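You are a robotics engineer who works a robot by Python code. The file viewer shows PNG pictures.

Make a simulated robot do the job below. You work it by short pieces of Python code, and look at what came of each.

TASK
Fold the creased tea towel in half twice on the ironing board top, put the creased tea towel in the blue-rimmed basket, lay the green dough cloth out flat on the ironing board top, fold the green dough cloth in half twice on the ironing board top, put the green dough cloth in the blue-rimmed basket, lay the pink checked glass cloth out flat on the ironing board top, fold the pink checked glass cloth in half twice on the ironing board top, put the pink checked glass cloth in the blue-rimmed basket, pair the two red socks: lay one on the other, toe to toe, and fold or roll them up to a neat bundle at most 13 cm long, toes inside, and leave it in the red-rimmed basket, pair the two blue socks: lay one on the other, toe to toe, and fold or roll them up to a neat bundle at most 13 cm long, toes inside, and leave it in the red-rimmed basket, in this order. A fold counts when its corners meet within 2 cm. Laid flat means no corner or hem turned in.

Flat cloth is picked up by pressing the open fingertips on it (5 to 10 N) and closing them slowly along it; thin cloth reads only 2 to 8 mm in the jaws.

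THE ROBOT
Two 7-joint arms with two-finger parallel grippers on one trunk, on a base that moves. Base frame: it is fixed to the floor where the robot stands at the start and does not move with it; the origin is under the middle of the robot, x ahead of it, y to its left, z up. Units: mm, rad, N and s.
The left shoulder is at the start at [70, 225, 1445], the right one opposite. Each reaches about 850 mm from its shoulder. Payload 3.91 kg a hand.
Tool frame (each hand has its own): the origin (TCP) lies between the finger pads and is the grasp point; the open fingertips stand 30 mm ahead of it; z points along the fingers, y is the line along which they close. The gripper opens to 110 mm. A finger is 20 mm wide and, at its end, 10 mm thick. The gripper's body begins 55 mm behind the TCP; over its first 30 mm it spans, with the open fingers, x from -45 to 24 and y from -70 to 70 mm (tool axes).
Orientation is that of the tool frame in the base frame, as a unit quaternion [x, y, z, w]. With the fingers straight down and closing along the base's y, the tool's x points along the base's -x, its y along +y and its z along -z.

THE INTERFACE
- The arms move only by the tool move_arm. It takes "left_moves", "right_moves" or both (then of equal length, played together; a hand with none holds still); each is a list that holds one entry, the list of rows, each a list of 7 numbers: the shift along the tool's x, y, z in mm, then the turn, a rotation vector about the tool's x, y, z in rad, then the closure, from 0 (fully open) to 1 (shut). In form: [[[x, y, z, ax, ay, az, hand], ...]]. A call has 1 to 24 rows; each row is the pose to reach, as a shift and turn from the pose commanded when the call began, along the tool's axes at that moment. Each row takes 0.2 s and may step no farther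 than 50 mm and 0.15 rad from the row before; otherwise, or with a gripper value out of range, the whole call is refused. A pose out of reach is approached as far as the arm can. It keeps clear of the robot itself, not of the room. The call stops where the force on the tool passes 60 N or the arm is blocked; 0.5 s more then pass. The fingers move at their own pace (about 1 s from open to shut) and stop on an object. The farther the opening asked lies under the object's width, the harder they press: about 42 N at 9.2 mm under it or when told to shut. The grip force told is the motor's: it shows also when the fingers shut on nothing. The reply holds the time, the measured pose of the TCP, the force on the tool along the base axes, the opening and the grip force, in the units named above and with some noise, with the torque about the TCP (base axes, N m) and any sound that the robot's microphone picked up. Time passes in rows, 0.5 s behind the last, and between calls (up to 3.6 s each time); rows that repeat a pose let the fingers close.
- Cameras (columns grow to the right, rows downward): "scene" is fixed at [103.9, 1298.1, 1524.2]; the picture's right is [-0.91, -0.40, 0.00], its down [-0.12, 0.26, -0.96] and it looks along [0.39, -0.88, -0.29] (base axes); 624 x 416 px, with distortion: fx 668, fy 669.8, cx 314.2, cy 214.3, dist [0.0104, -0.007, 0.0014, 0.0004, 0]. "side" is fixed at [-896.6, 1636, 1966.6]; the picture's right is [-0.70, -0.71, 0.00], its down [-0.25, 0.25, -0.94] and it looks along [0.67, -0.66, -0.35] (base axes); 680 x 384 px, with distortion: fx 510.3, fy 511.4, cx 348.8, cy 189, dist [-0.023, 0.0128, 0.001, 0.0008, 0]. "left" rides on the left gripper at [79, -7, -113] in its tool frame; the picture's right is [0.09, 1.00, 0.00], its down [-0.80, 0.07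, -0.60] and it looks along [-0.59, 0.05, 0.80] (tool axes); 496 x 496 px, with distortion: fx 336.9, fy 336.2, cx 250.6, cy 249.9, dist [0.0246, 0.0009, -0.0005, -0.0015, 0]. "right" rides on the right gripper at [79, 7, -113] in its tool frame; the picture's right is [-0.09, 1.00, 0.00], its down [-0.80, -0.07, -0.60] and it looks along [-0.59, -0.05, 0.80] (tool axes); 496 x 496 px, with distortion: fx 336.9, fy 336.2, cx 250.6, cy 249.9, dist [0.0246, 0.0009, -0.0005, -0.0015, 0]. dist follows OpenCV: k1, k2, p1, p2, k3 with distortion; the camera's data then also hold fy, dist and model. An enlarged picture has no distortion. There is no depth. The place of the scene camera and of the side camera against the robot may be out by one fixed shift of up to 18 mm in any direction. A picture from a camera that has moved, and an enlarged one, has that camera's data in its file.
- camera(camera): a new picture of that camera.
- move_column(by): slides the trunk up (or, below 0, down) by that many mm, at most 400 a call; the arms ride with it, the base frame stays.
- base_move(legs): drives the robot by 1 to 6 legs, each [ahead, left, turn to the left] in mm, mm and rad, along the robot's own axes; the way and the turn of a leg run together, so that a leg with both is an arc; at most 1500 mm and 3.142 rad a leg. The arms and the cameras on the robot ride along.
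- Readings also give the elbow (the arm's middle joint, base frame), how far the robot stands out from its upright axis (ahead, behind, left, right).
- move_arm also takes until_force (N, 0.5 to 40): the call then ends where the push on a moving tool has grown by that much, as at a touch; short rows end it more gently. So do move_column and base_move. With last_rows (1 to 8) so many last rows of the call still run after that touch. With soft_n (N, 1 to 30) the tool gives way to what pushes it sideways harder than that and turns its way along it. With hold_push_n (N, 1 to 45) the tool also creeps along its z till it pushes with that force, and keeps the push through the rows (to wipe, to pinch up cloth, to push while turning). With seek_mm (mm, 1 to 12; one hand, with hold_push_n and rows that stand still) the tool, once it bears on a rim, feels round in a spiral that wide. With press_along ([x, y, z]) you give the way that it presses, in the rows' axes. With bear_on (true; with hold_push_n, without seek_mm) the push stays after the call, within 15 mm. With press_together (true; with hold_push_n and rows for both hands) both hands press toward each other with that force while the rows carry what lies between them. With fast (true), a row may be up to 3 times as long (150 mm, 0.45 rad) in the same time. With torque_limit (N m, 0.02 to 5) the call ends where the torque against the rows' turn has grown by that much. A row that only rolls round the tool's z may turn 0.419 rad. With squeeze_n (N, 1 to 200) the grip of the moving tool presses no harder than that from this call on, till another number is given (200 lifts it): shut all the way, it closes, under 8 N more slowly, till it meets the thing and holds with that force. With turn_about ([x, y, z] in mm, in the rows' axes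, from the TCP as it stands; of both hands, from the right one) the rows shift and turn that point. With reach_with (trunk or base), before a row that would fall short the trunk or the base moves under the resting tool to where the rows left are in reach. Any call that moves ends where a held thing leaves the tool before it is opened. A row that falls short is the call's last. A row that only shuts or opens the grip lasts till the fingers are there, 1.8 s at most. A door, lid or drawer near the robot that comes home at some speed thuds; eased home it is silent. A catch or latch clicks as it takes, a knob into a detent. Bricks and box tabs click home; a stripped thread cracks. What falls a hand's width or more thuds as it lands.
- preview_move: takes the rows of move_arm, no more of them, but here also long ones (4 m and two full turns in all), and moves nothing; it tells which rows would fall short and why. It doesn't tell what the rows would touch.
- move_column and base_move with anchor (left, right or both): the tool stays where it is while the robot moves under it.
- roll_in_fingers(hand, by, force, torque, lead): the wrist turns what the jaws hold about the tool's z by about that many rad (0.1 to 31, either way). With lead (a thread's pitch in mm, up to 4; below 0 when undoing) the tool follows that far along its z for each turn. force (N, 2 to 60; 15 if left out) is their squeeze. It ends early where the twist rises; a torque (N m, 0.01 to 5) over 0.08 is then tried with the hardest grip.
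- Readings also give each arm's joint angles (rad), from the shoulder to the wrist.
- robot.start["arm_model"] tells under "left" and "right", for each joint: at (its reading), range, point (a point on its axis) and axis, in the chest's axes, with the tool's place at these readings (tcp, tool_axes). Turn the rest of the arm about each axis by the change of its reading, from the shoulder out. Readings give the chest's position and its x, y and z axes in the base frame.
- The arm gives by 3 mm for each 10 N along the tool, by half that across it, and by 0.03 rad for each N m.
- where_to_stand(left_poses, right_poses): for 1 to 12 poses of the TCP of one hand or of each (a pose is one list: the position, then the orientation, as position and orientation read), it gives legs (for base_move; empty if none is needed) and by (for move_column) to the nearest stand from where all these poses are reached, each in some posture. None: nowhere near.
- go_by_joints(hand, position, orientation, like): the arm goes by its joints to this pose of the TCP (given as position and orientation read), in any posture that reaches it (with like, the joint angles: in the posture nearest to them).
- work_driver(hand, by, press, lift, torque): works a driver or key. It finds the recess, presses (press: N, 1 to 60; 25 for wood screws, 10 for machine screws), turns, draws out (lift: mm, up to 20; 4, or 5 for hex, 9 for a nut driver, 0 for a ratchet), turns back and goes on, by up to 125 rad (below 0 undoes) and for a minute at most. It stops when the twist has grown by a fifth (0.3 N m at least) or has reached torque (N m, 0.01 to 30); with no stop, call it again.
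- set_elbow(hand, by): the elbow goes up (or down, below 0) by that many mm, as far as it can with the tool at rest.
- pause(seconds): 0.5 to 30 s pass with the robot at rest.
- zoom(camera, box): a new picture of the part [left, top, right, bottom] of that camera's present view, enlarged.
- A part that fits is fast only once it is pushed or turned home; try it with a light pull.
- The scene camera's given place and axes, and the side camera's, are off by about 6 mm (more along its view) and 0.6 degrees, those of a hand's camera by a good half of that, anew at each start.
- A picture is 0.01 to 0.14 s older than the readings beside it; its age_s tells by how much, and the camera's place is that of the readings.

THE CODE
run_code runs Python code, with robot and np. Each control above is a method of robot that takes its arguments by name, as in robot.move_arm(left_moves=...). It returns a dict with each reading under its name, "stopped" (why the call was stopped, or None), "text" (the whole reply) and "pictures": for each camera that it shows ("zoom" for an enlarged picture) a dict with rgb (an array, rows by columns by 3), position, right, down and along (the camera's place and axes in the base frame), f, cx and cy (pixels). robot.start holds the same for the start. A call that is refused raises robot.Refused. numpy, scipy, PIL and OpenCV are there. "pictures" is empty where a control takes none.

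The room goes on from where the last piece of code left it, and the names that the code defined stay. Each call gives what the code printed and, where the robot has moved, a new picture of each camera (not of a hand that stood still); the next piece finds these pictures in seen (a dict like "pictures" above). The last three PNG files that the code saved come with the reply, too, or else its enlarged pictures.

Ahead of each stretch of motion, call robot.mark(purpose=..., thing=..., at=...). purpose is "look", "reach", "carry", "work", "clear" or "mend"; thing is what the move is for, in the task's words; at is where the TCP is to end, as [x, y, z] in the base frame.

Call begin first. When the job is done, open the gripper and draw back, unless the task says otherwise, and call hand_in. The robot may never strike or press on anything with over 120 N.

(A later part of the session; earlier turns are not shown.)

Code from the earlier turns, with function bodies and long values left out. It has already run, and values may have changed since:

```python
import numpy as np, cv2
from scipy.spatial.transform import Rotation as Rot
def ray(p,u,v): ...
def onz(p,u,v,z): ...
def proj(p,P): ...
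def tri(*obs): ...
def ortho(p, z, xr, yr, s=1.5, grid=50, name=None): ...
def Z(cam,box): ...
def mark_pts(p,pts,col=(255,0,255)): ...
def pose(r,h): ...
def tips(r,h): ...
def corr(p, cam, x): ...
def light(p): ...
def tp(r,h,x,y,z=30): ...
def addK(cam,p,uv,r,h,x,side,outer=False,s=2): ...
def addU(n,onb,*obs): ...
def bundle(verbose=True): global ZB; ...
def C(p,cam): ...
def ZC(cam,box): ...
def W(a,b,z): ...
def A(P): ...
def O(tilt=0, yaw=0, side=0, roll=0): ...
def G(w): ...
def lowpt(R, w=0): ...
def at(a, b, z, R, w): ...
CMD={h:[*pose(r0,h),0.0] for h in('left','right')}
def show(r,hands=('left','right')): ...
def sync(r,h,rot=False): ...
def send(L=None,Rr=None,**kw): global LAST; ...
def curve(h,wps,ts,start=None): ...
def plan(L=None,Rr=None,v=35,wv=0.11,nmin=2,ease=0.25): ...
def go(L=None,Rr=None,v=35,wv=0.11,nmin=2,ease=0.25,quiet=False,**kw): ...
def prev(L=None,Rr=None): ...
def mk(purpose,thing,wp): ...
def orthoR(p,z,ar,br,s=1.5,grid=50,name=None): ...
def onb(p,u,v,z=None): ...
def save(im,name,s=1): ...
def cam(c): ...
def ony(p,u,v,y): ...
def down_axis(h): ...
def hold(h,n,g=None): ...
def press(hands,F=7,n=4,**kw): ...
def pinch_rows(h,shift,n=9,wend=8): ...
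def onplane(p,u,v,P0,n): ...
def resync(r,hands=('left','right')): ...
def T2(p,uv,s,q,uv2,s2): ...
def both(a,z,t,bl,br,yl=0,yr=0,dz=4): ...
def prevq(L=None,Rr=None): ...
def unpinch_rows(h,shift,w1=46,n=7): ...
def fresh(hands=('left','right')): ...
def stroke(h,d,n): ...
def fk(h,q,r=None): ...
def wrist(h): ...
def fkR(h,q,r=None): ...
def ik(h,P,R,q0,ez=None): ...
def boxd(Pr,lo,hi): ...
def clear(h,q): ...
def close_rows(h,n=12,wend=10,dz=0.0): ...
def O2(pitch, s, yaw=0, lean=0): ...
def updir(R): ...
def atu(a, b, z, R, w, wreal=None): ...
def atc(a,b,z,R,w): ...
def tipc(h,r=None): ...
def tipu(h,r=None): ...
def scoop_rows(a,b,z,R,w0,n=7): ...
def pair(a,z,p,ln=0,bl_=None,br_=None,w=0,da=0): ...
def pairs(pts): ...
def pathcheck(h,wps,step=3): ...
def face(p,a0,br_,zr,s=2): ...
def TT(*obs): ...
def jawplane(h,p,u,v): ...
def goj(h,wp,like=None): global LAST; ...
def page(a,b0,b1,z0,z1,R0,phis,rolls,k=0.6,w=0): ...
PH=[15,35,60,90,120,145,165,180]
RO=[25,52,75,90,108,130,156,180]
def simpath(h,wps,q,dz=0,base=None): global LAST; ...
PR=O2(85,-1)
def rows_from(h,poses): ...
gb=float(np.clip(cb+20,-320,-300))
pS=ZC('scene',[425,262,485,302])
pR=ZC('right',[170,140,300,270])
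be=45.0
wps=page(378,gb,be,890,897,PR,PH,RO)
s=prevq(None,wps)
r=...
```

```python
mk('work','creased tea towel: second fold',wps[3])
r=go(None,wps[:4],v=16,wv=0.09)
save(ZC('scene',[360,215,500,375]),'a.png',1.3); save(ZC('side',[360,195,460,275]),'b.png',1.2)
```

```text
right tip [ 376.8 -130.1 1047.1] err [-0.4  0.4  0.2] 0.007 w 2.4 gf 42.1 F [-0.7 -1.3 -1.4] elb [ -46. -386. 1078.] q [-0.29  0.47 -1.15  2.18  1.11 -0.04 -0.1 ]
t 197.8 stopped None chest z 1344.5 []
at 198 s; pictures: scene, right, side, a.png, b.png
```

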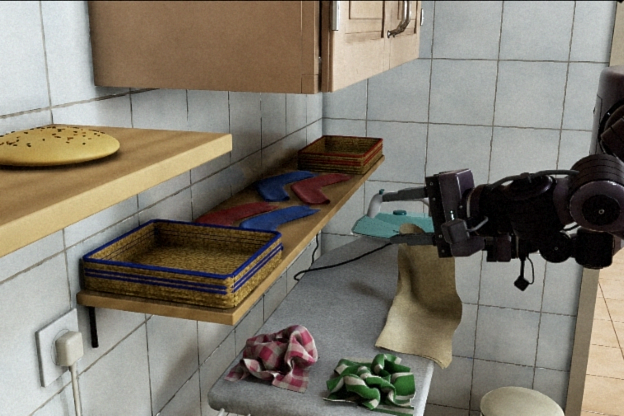

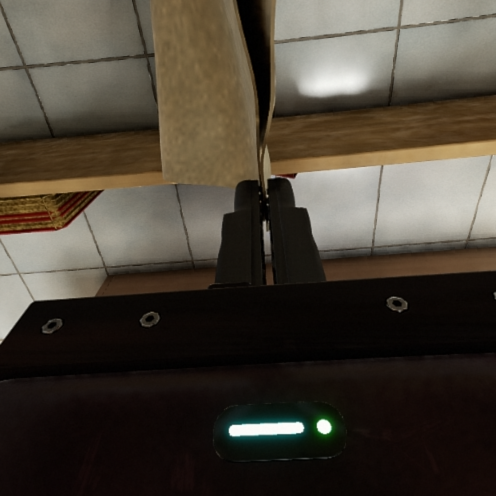

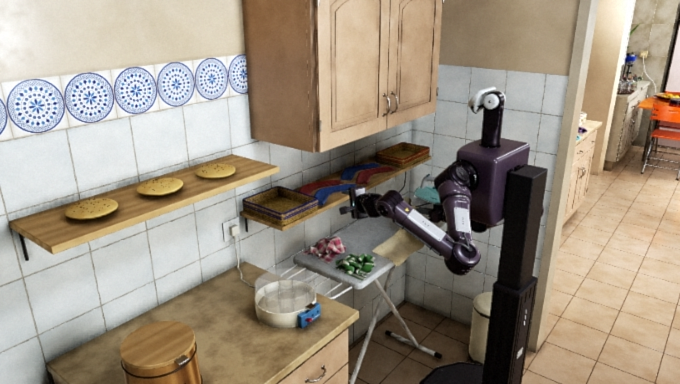

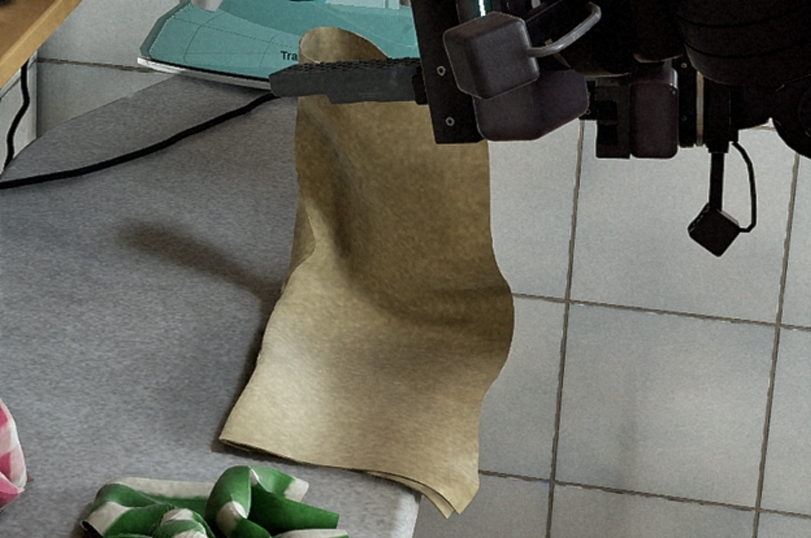

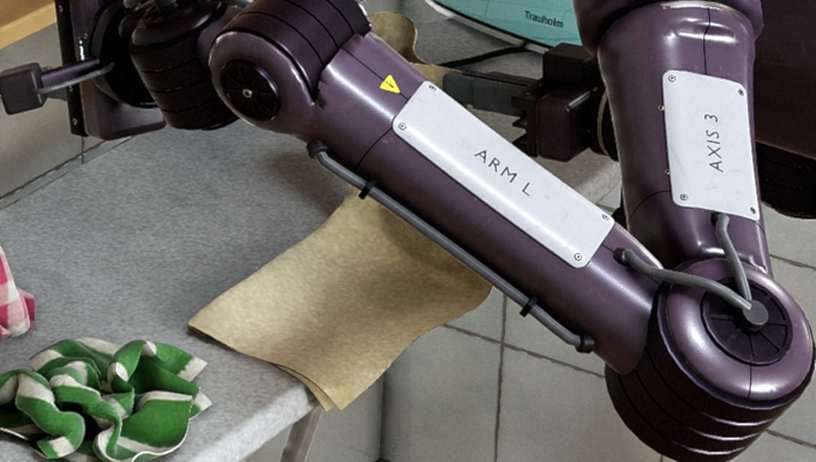

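```python
for pe in(78,72,65):
    w2=page(378,gb,be,890,899,PR,PH,RO)[4:]
    pp=[83,(83+pe)/2,pe,pe]
    w2=[atc(*A(w[0]+w[1].apply([0,0,30])),O2(p_,-1)*Rot.from_euler('z',-ro,degrees=True),0) for w,p_,ro in zip(w2,pp,RO[4:])]
    s=prevq(None,w2); print(pe,s)
    if s=='ok': break
if s=='ok':
    mk('work','creased tea towel: second fold',w2[-1])
    r=go(None,w2[:3],v=14,wv=0.08)
    save(ZC('scene',[360,265,490,380]),'a.png',1.3); save(ZC('side',[360,215,440,280]),'b.png',1.1)
```

```text
78 ok
right tip [377.2  10.4 935.6] err [-0.   0.5  1.3] 0.006 w 2.4 gf 42.0 F [-0.8 -1.  -0.8] elb [-1.000e+00 -2.500e+02  1.047e+03] q [-0.14  0.   -1.32  1.5   1.23 -0.04 -1.09]
t 202.2 stopped None chest z 1344.5 []
at 202 s; pictures: scene, right, side, a.png, b.png
```

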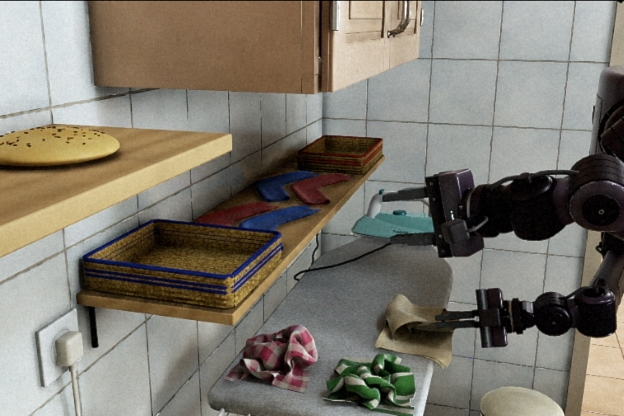

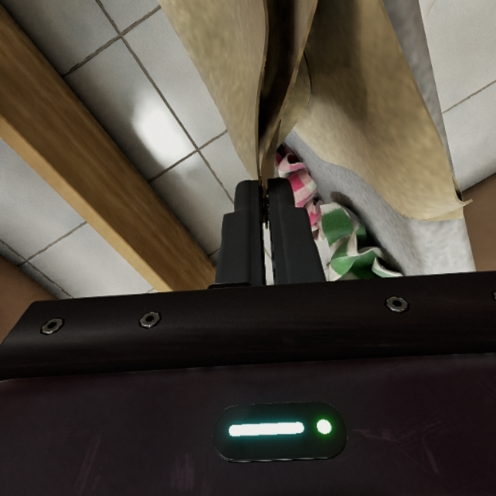

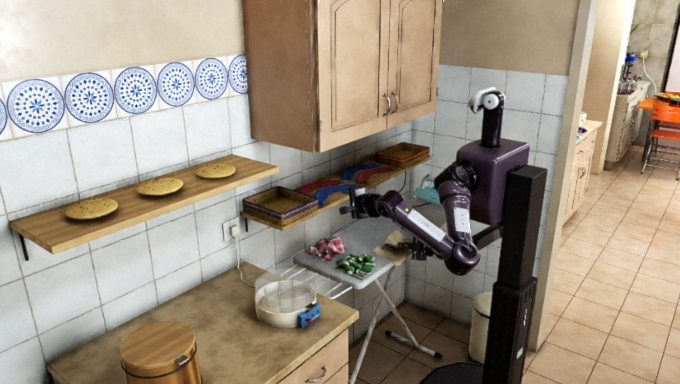

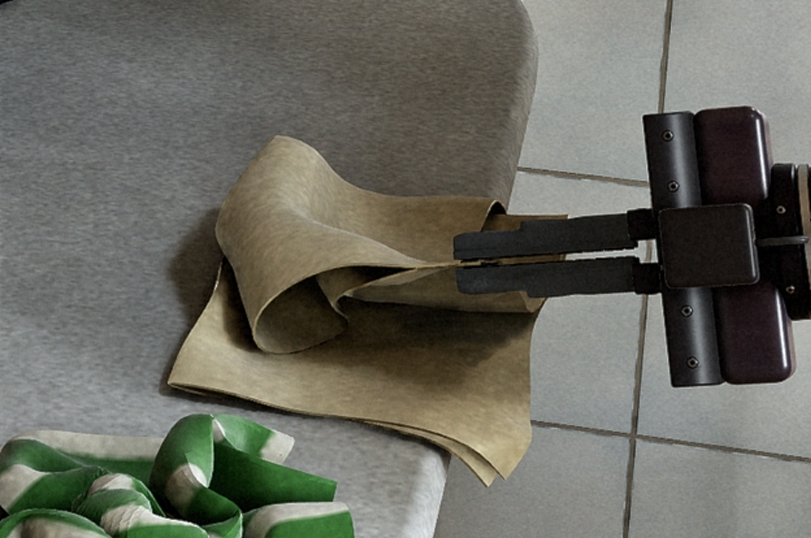

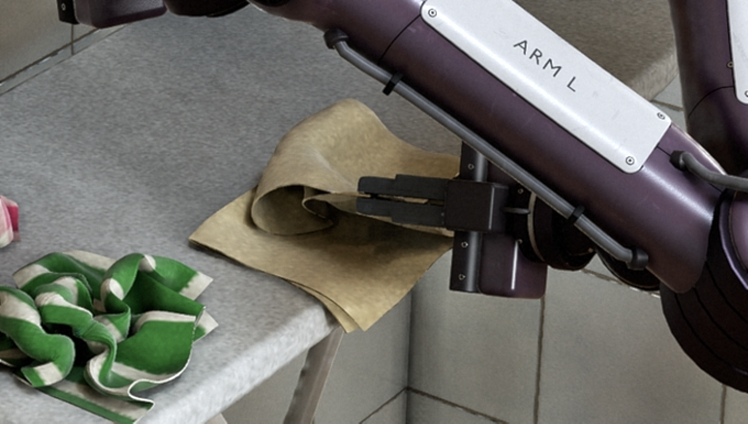

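```python
def pg(a,b,z,p,ro,s=-1,sg=1,w=0): return atc(a,b,z,O2(p,s)*Rot.from_euler('z',-sg*ro,degrees=True),w)
up=[pg(385,-15,985,86,125),pg(405,-75,1035,92,100)]
dn=[pg(415,-35,1010,94,112),pg(420,5,975,92,128),pg(420,36,938,88,150),pg(398,47,912,82,170),pg(378,47,899,78,180)]
s=prevq(None,up+dn); print(s)
if s=='ok':
    mk('mend','creased tea towel: re-lay the second fold',dn[-1])
    r=go(None,up,v=16,wv=0.09,quiet=True)
    r=go(None,dn,v=16,wv=0.09)
    save(ZC('scene',[360,275,480,380]),'a.png',1.3); save(ZC('side',[360,215,440,280]),'b.png',1.1)
```

```text
right hand row 6 (row 6: the arm would meet the robot's body; short by 11.0 mm and 0.122 rad
at 202 s; pictures: scene, side
```

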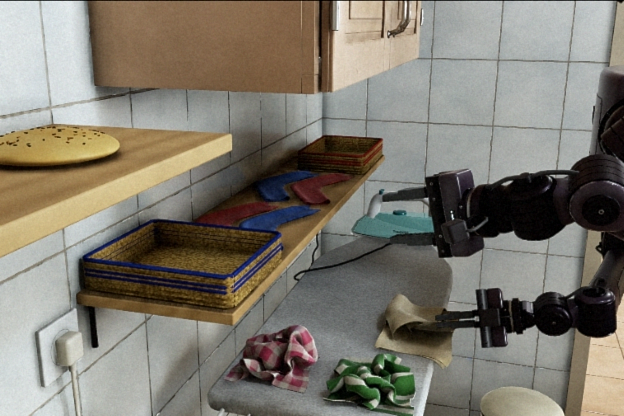

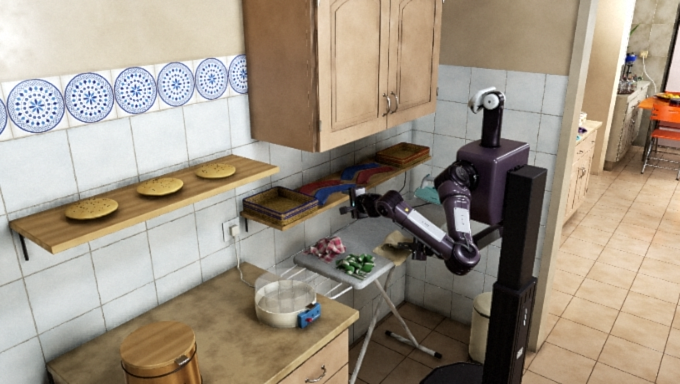

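```python
def pg(a,b,z,p,ro,s=-1,sg=1,w=0,yaw=0): return atc(a,b,z,O2(p,s,yaw)*Rot.from_euler('z',-sg*ro,degrees=True),w)
dn=[pg(415,-35,1010,94,112),pg(420,5,975,92,128,yaw=4),pg(420,36,938,84,150,yaw=6),pg(398,47,912,76,170,yaw=6),pg(378,47,899,75,180,yaw=4)]
s=prevq(None,up+dn); print(s)
if s=='ok':
    mk('mend','creased tea towel: re-lay the second fold',dn[-1])
    r=go(None,up,v=16,wv=0.09,quiet=True)
    r=go(None,dn,v=16,wv=0.09)
    save(ZC('scene',[360,275,480,380]),'a.png',1.3); save(ZC('side',[360,215,440,280]),'b.png',1.1)
```

```text
ok
right tip [377.7  47.5 900. ] err [-0.3  0.5  0.8] 0.006 w 2.4 gf 41.9 F [-0.2 -1.5 -1.3] elb [  27. -243. 1046.] q [-0.05 -0.03 -1.41  1.34  1.22 -0.13 -1.38]
t 209.7 stopped None chest z 1344.4 []
at 210 s; pictures: scene, right, side, a.png, b.png
```

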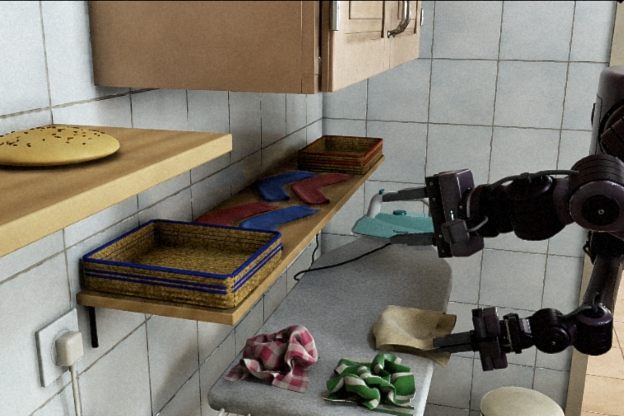

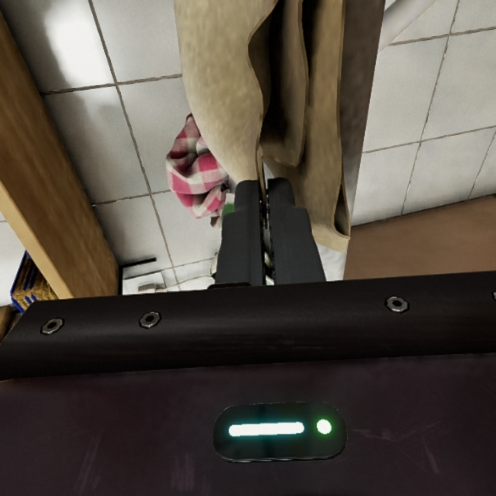

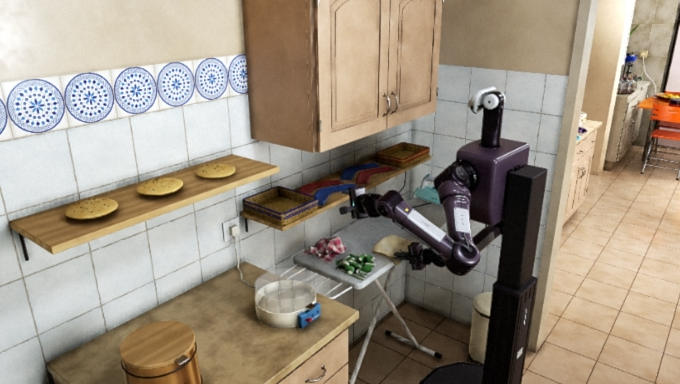

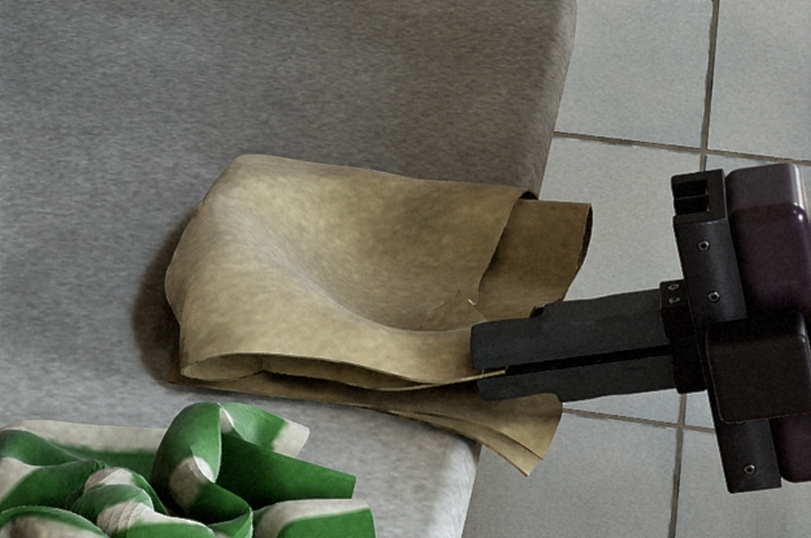

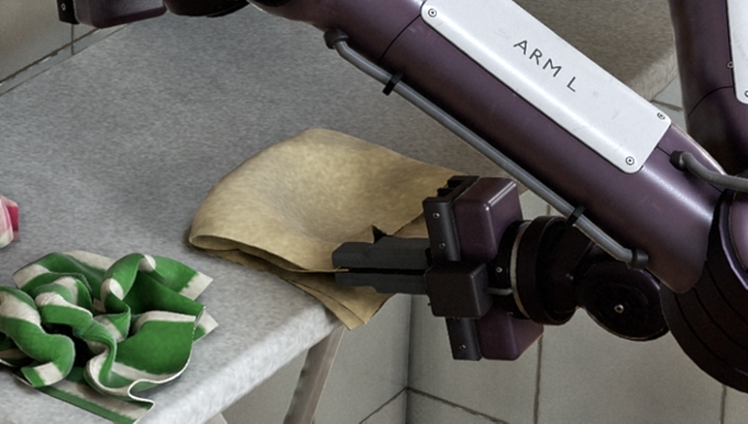

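```python
pS=ZC('scene',[410,325,470,372]); pD=ZC('side',[388,238,424,266]); pR=ZC('right',[230,120,370,260])
save(np.hstack([pS['rgb'][:385],pD['rgb'][:385]]),'a.png'); save(pR,'b.png')
```

```text
at 210 s; pictures: a.png, b.png
```

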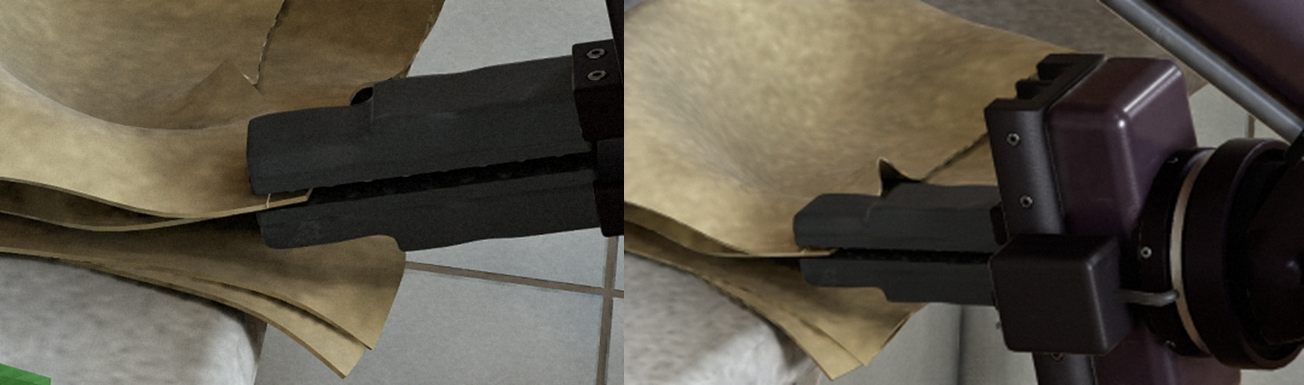

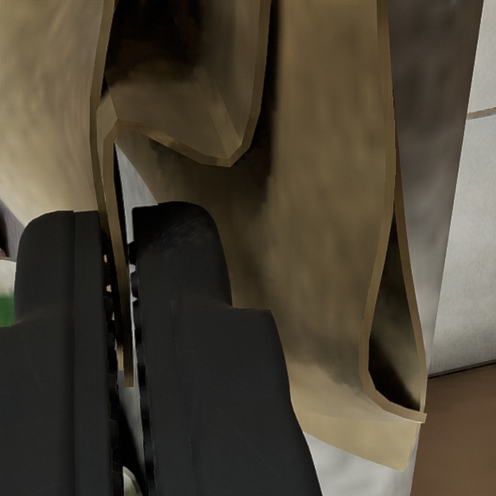

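```python
print('B1',TT((pS,345,377),(pD,208,380)),'B2',TT((pS,371,348),(pD,240,367)))
print('B1',TT((pS,345,377),(pR,405,470)),'B2',TT((pS,371,348),(pR,425,418)))
print('T',jawplane('right',pS,268,207),jawplane('right',pS,306,200),TT((pS,306,200),(pD,209,254)))
```

```text
B1 (array([353.5,  69.4, 866.4]), [0.0, 0.0]) B2 (array([348.8,  57.8, 867.8]), [0.3, 0.3])
B1 (array([353.7,  71.4, 868. ]), [0.6, 0.6]) B2 (array([349.3,  58.6, 869. ]), [0.5, 0.5])
T [373.2  60.8 901. ] [365.1  59.3 903.1] (array([365.6,  51.6, 899.4]), [0.2, 0.2])
at 210 s; pictures: none, as the robot has not moved
```

```python
wp=pg(359,51,894,75,180,yaw=4)
s=prevq(None,[wp,pg(325,49,905,72,180,yaw=6,w=16)]); print(s)
mk('work','creased tea towel: second fold, corner on corner',wp)
r=go(None,[wp],v=6)
save(ZC('scene',[360,275,480,380]),'a.png',1.3)
```

```text
ok
right tip [359.1  51.5 894.8] err [0.  0.4 0.6] 0.007 w 2.4 gf 42.1 F [ 0.1 -2.4 -1.5] elb [  17. -240. 1046.] q [-0.08 -0.04 -1.43  1.32  1.25 -0.1  -1.37]
t 210.8 stopped None chest z 1344.4 []
at 211 s; pictures: scene, right, side, a.png
```

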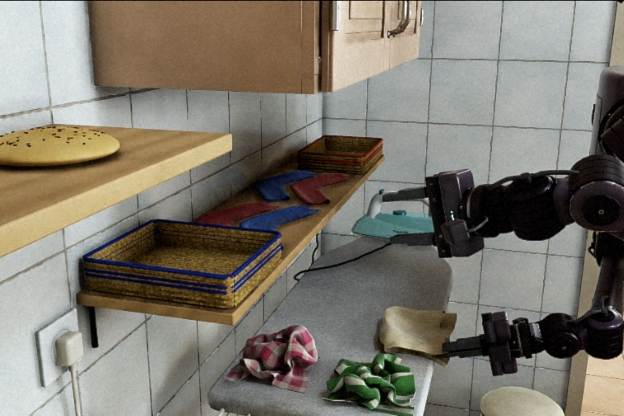

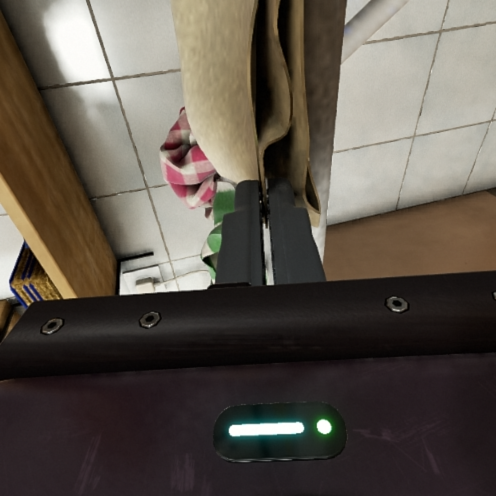

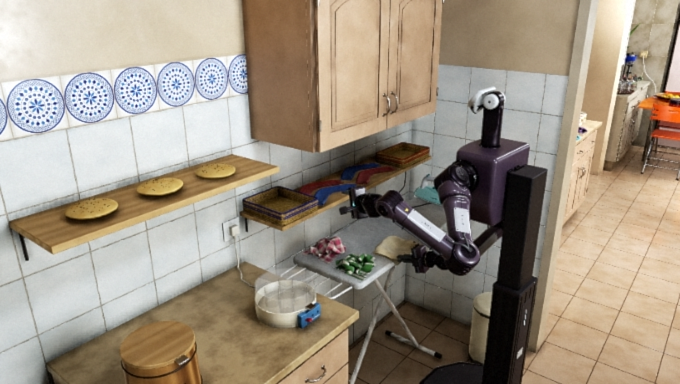

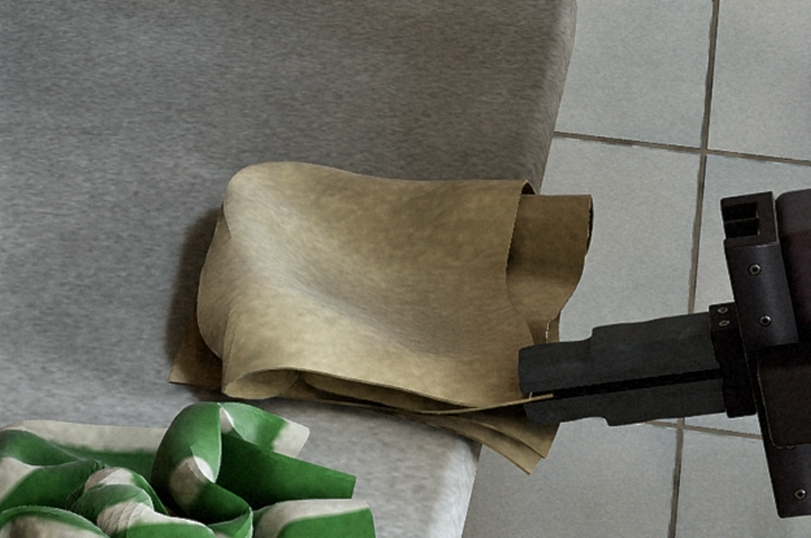

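```python
mk('clear','creased tea towel',pg(322,40,900,75,180,yaw=6,w=30))
r=send(None,[pg(362,51,894,75,180,yaw=4,w=0),pg(362,51,895,75,180,yaw=4,w=9),pg(362,51,896,75,180,yaw=4,w=15),pg(361,51,896,75,180,yaw=4,w=15)])
r=go(None,[pg(335,48,904,75,180,yaw=5,w=18),pg(315,20,905,75,180,yaw=6,w=50)],v=14)
pS=ZC('scene',[365,295,465,375]); pD=ZC('side',[365,228,425,268]); pR=ZC('right',[150,0,400,250])
save(np.hstack([pS['rgb'][:385],pD['rgb'][:385]]),'a.png'); save(pR,'b.png')
```

```text
right tip [314.7  20.2 905.8] err [-0.3  0.1  0.8] 0.005 w 49.5 gf 0.0 F [ 0.7 -0.9 -1.4] elb [ -21. -285. 1049.] q [-0.2   0.12 -1.43  1.54  1.23 -0.04 -1.46]
t 214.1 stopped None chest z 1344.0 []
at 214 s; pictures: scene, right, side, a.png, b.png
```

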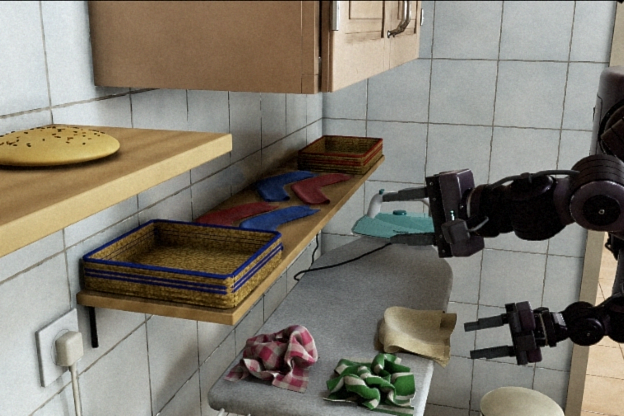

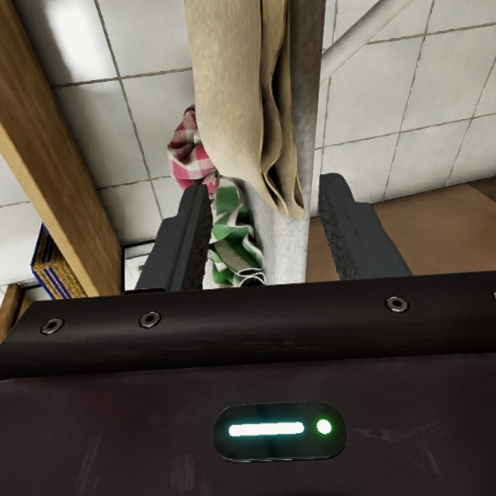

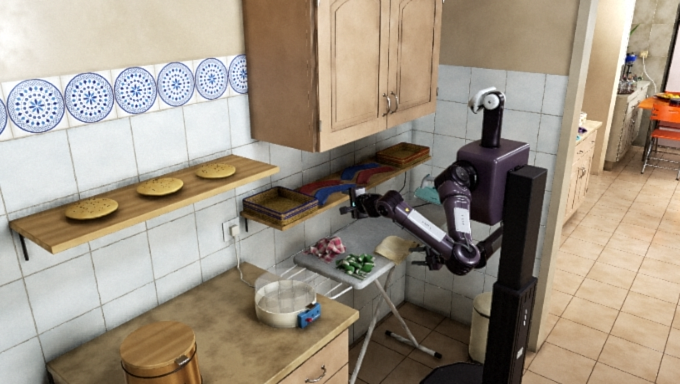

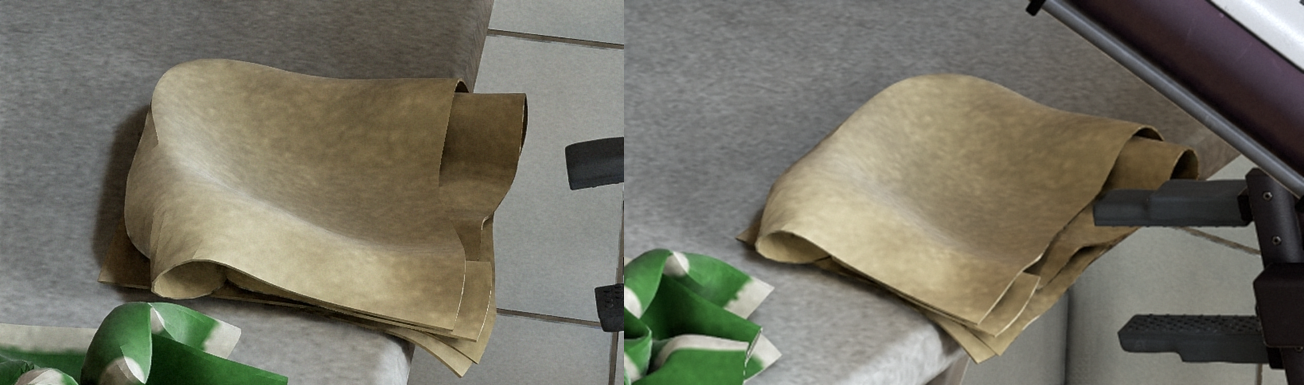

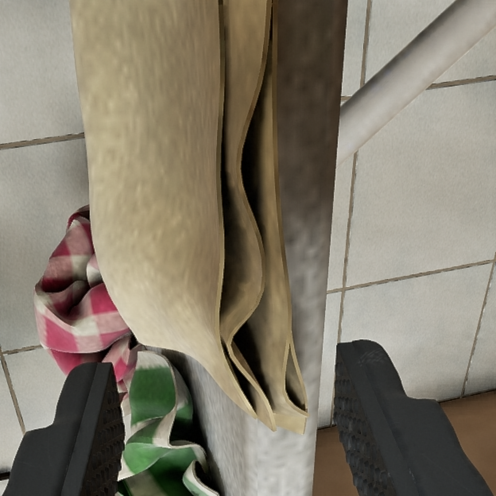

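```python
cs=[TT((pS,452,332),(pD,976-624,326),(pR,251,418)),TT((pS,477,341),(pD,996-624,337),(pR,274,431)),TT((pS,479,364),(pD,1000-624,355),(pR,307,416)),TT((pS,462,377),(pD,978-624,364),(pR,303,434))]
for c in cs: print(c)
Pc=np.array([c[0] for c in cs]); print(np.linalg.norm(Pc[:,None]-Pc[None],axis=2).round(1))
print('far bottom',TT((pS,98,280),(pD,736-624,239)),'far top',TT((pS,152,280),(pD,757-624,240)))
print('fold end',TT((pS,527,96),(pD,1196-624,152)),TT((pS,460,79),(pD,1145-624,126)))
```

```text
(array([358.7,  64.4, 882.9]), [1.2, 1.6, 2.7])
(array([348.8,  63.1, 879.4]), [0.6, 1.1, 1.6])
(array([348.1,  59.7, 868.4]), [1.1, 0.6, 1.6])
(array([353. ,  70.6, 867.5]), [0.5, 1.0, 1.4])
[[ 0.  10.6 18.6 17.6]
 [10.6  0.  11.5 14.7]
 [18.6 11.5  0.  12. ]
 [17.6 14.7 12.   0. ]]
far bottom (array([495.3,  55.3, 878. ]), [0.6, 0.6]) far top (array([471.4,  73.6, 891.8]), [0.4, 0.4])
fold end (array([ 344.3, -107. ,  904.2]), [0.5, 0.5]) (array([ 372.4, -107.4,  908.6]), [0.1, 0.1])
at 214 s; pictures: none, as the robot has not moved
```

```python
BK1=ZC('scene',[70,205,295,320]); BK2=ZC('side',[238,180,325,235])
fresh()
PL=O2(88,-1)
RWAIT=atc(350,-330,1000,O2(60,1),60)
L=[atc(350,230,1080,O2(82,-1,-15),70),atc(310,80,925,O2(88,-1,-3),70),atc(335,32,885,PL,70)]
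Rr=[atc(310,-150,950,O2(70,1),60),RWAIT,RWAIT]
s=prevq(L+[atc(378,32,915,PL,0)],Rr+[RWAIT]); print(s)
save(np.hstack([BK1['rgb'][:385],BK2['rgb'][:385]]),'a.png')
if s=='ok':
    mk('reach','creased tea towel, folded',L[-1])
    r=go(L,Rr,v=30)
    pL=ZC('left',[130,40,380,290]); save(pL,'b.png')
```

```text
left hand row 3 (row 3: the arm would meet the robot's body; short by 44.0 mm and 0.035 rad; the last pose is in reach with the trunk moved by 100.0 m
at 214 s; pictures: scene, side, a.png
```

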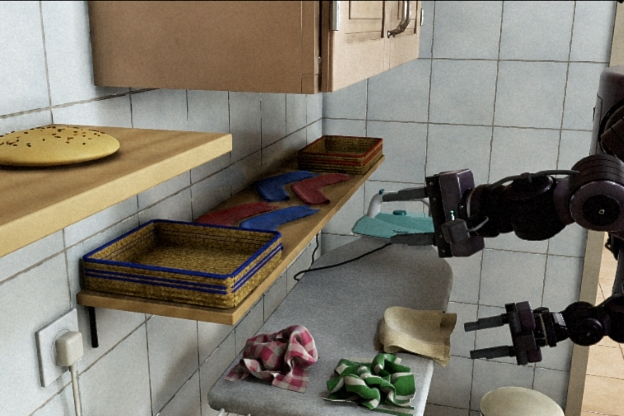

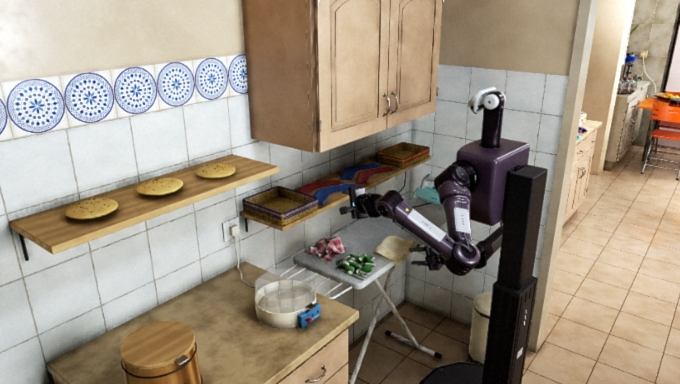

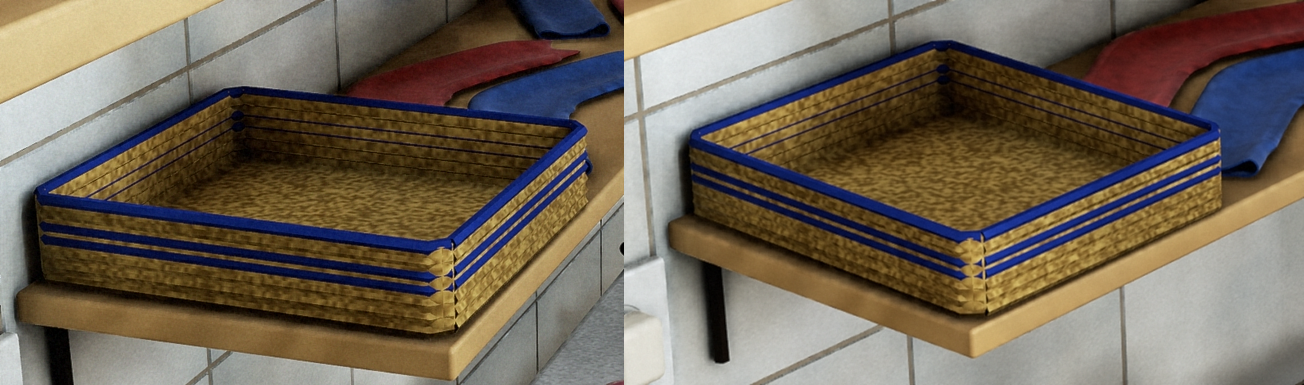

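```python
for n_,u1,u2 in(('near-left',(448,242),(974,235)),('far-left',(42,190),(697,133)),('far-right',(236,91),(945,44)),('near-right',(580,127),(1212,126)),('floor far-right',(243,160),(950,110)),('base near-left',(450,333),(980,315)),('shelf corner',(455,347),(974,331)),('shelf under',(455,380),(974,359))):
    print(n_,TT((BK1,*u1),(BK2,u2[0]-624,u2[1])))
mk('reach','creased tea towel, folded',L[-1])
r=robot.move_column(by=100); LAST=r
for h in('left','right'): CMD[h][0],CMD[h][1]=pose(r,h)
L=[atc(360,220,1120,O2(80,-1,-20),70),atc(325,70,930,O2(86,-1,-10),70),atc(338,32,885,O2(88,-1,-8),70)]
Rr=[atc(330,-150,1010,O2(68,1),60),RWAIT,RWAIT]
s=prevq(L+[atc(378,32,915,O2(88,-1,-8),0)],Rr+[RWAIT]); print(s)
if s=='ok':
    r=go(L,Rr,v=32)
    pL=ZC('left',[130,40,380,290]); save(pL,'b.png')
```

```text
near-left (array([ 620.3,  477.8, 1183.9]), [0.5, 0.5])
far-left (array([ 858. ,  463.7, 1181.2]), [0.8, 0.8])
far-right (array([ 853.1,  263. , 1178.2]), [0.7, 0.7])
near-right (array([ 619.4,  279. , 1183. ]), [1.1, 1.1])
floor far-right (array([ 851.8,  262.5, 1133. ]), [0.1, 0.1])
base near-left (array([ 622.5,  473.9, 1133.6]), [0.3, 0.3])
shelf corner (array([ 614.3,  487.2, 1132. ]), [1.1, 1.1])
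shelf under (array([ 614.6,  488. , 1114.9]), [0.7, 0.7])
ok
left tip [339.3  33.  883.7] err [ 1.3  1.1 -1.3] 0.009 w 69.5 gf 0.0 F [-2.1  1.4  1.3] elb [ -73.  145. 1185.] q [-0.57 -0.14 -0.12  1.21 -0.03  0.88 -1.78]
right tip [ 348.8 -331.   999.9] err [-1.3 -1.1 -0.3] 0.009 w 59.6 gf 0.0 F [-0.8 -0.3 -1.3] elb [  -4. -542. 1317.] q [-0.19  1.19 -1.14  2.08  0.89 -0.38 -0.78]
t 221.3 stopped None chest z 1444.6 []
at 221 s; pictures: scene, right, left, side, b.png
```

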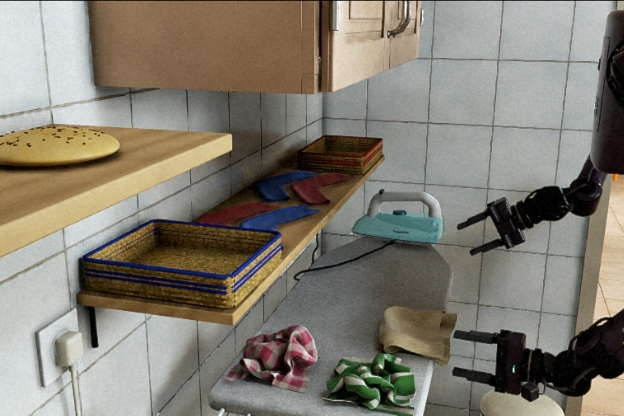

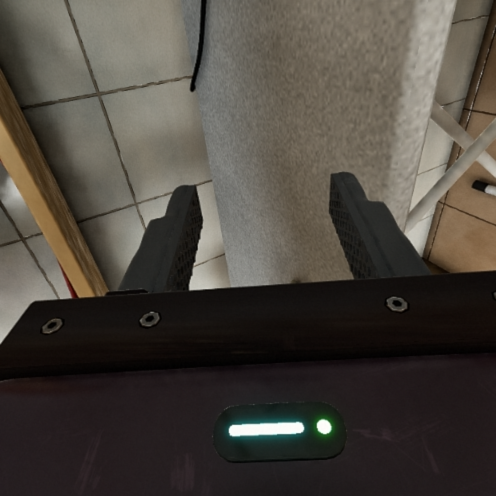

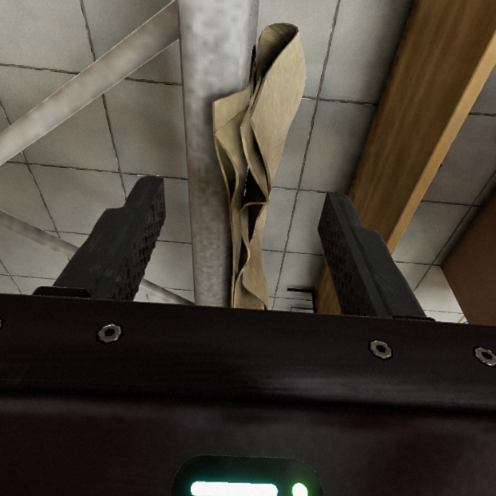

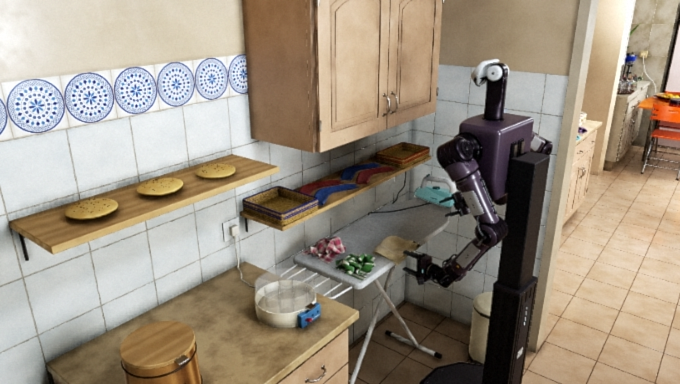

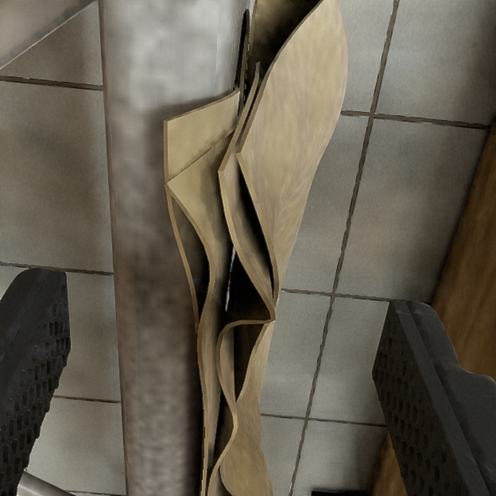

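```python
fresh(['left'])
PL=O2(88,-1,-8)
mk('reach','creased tea towel, folded',atc(377,42,903,PL,0))
r=go([atc(366,42,880,PL,60)],None,v=12,quiet=True)
Ls=[atc(366,42,886,PL,52),atc(366,42,894,PL,42),atc(366,42,902,PL,32),atc(367,42,907,PL,26),atc(372,42,907,PL,26),atc(377,42,907,PL,26),atc(377,42,905,PL,14),atc(377,42,903,PL,0),atc(377,42,903,PL,0),atc(377,42,903,PL,0)]
r=send(Ls,None); show(r,['left'])
pL=ZC('left',[150,60,350,260]); pS=ZC('scene',[370,295,470,375]); save(np.hstack([pL['rgb'][:414],pS['rgb']]),'b.png')
```

```text
left tip [376.8  41.6 903.5] err [-0.2 -0.2  0.5] 0.007 w 4.4 gf 42.3 F [-1.5  1.   1.3] elb [ -68.  149. 1182.] q [-0.56 -0.12 -0.12  1.31 -0.02  0.77 -1.75]
t 224.4 stopped None chest z 1444.6 []
at 224 s; pictures: scene, left, side, b.png
```

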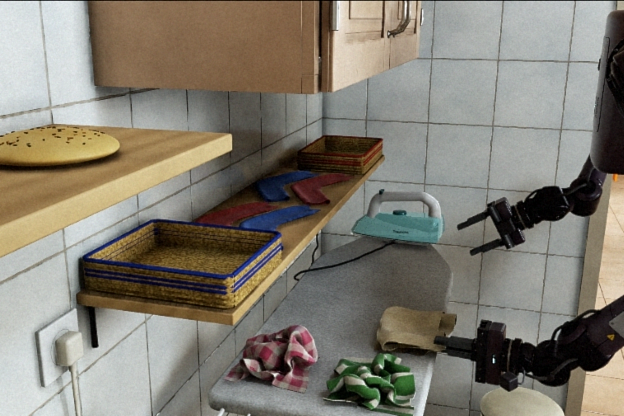

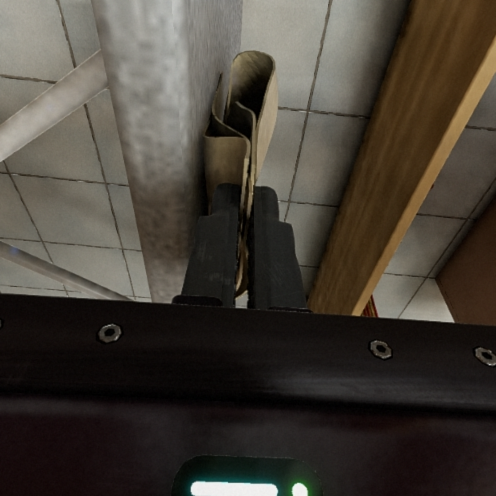

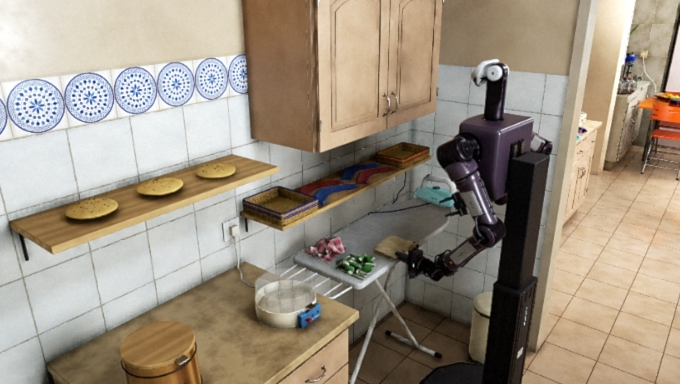

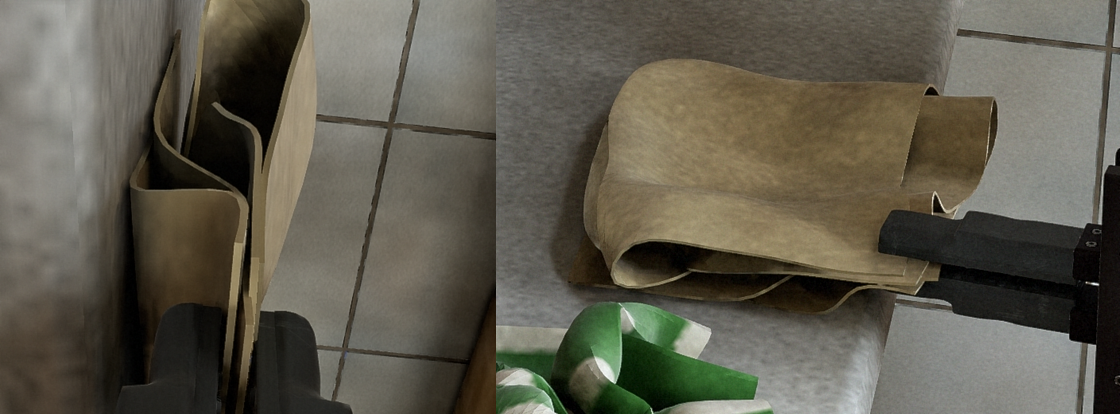

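```python
L=[atc(395,40,980,O2(70,-1,-8),0),atc(450,40,1110,O2(55,-1,-8),0)]
s=prevq(L,None); print(s)
if s=='ok':
    mk('carry','creased tea towel',L[-1])
    r=go(L,None,v=22)
    pS=ZC('scene',[330,215,480,365]); pD=ZC('side',[350,175,440,265]); save(np.hstack([pS['rgb'][:385],pD['rgb'][:385]]),'b.png')
```

```text
ok
left tip [ 448.5   37.9 1111.1] err [-1.5 -2.2  1.1] 0.007 w 4.4 gf 41.9 F [-1.2  1.5 -0.6] elb [ -70.  146. 1183.] q [-0.56 -0.11 -0.43  2.31  0.53 -0.72 -2.07]
t 227.6 stopped None chest z 1444.3 []
at 228 s; pictures: scene, left, side, b.png
```

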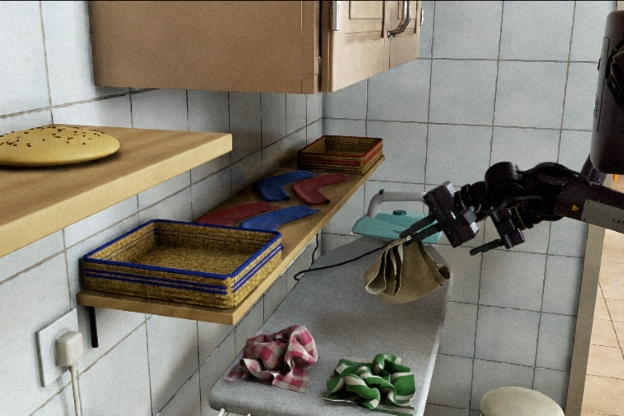

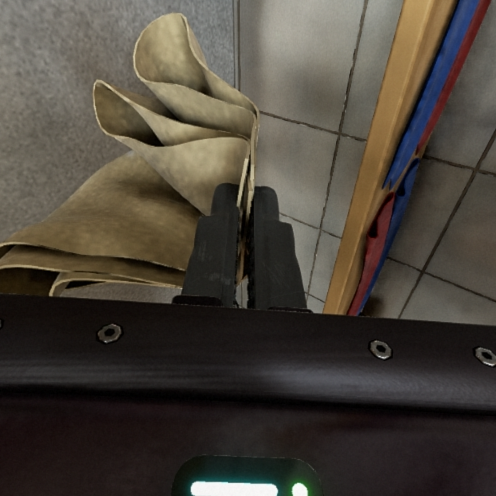

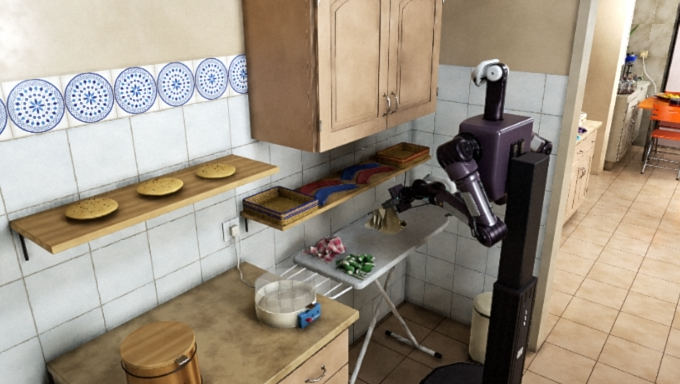

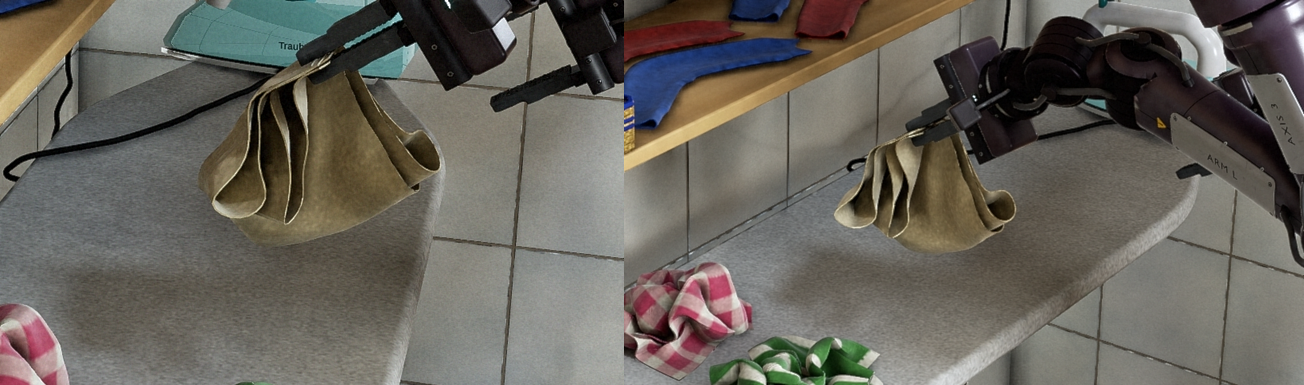

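```python
print(TT((pS,258,245),(pD,326,252)),TT((pS,215,205),(pD,212,212)),TT((pS,440,168),(pD,392,208)))
L=[atc(520,-60,1085,O2(82,-1,-8),0),atc(505,-50,1030,O2(78,-1,-8),0),atc(455,-5,965,O2(60,-1,-8),0),atc(405,35,902,O2(45,-1,-8),0)]
s=prevq(L,None); print(s)
if s=='ok':
    mk('work','creased tea towel: square the folded packet on the board',L[-1])
    r=go(L[:1],None,v=22,quiet=True); r=go(L[1:],None,v=15)
    pS=ZC('scene',[340,285,460,375]); pD=ZC('side',[355,220,425,268]); save(np.hstack([pS['rgb'][:385],pD['rgb'][:385]]),'b.png')
```

```text
(array([ 503.6, -126.3,  899.1]), [0.3, 0.3]) (array([ 498.5,  103.2, 1030.6]), [2.7, 2.7]) (array([ 356.2,  -11.6, 1031.5]), [3.9, 3.9])
ok
left tip [405.5  34.7 903.3] err [ 0.2 -0.2  1. ] 0.016 w 4.6 gf 42.2 F [ 1.6 -1.   4.9] elb [ -63.  186. 1178.] q [-0.54  0.02 -0.35  1.81  0.33 -0.45 -1.66]
t 234.5 stopped None chest z 1444.9 []
at 235 s; pictures: scene, left, side, b.png
```

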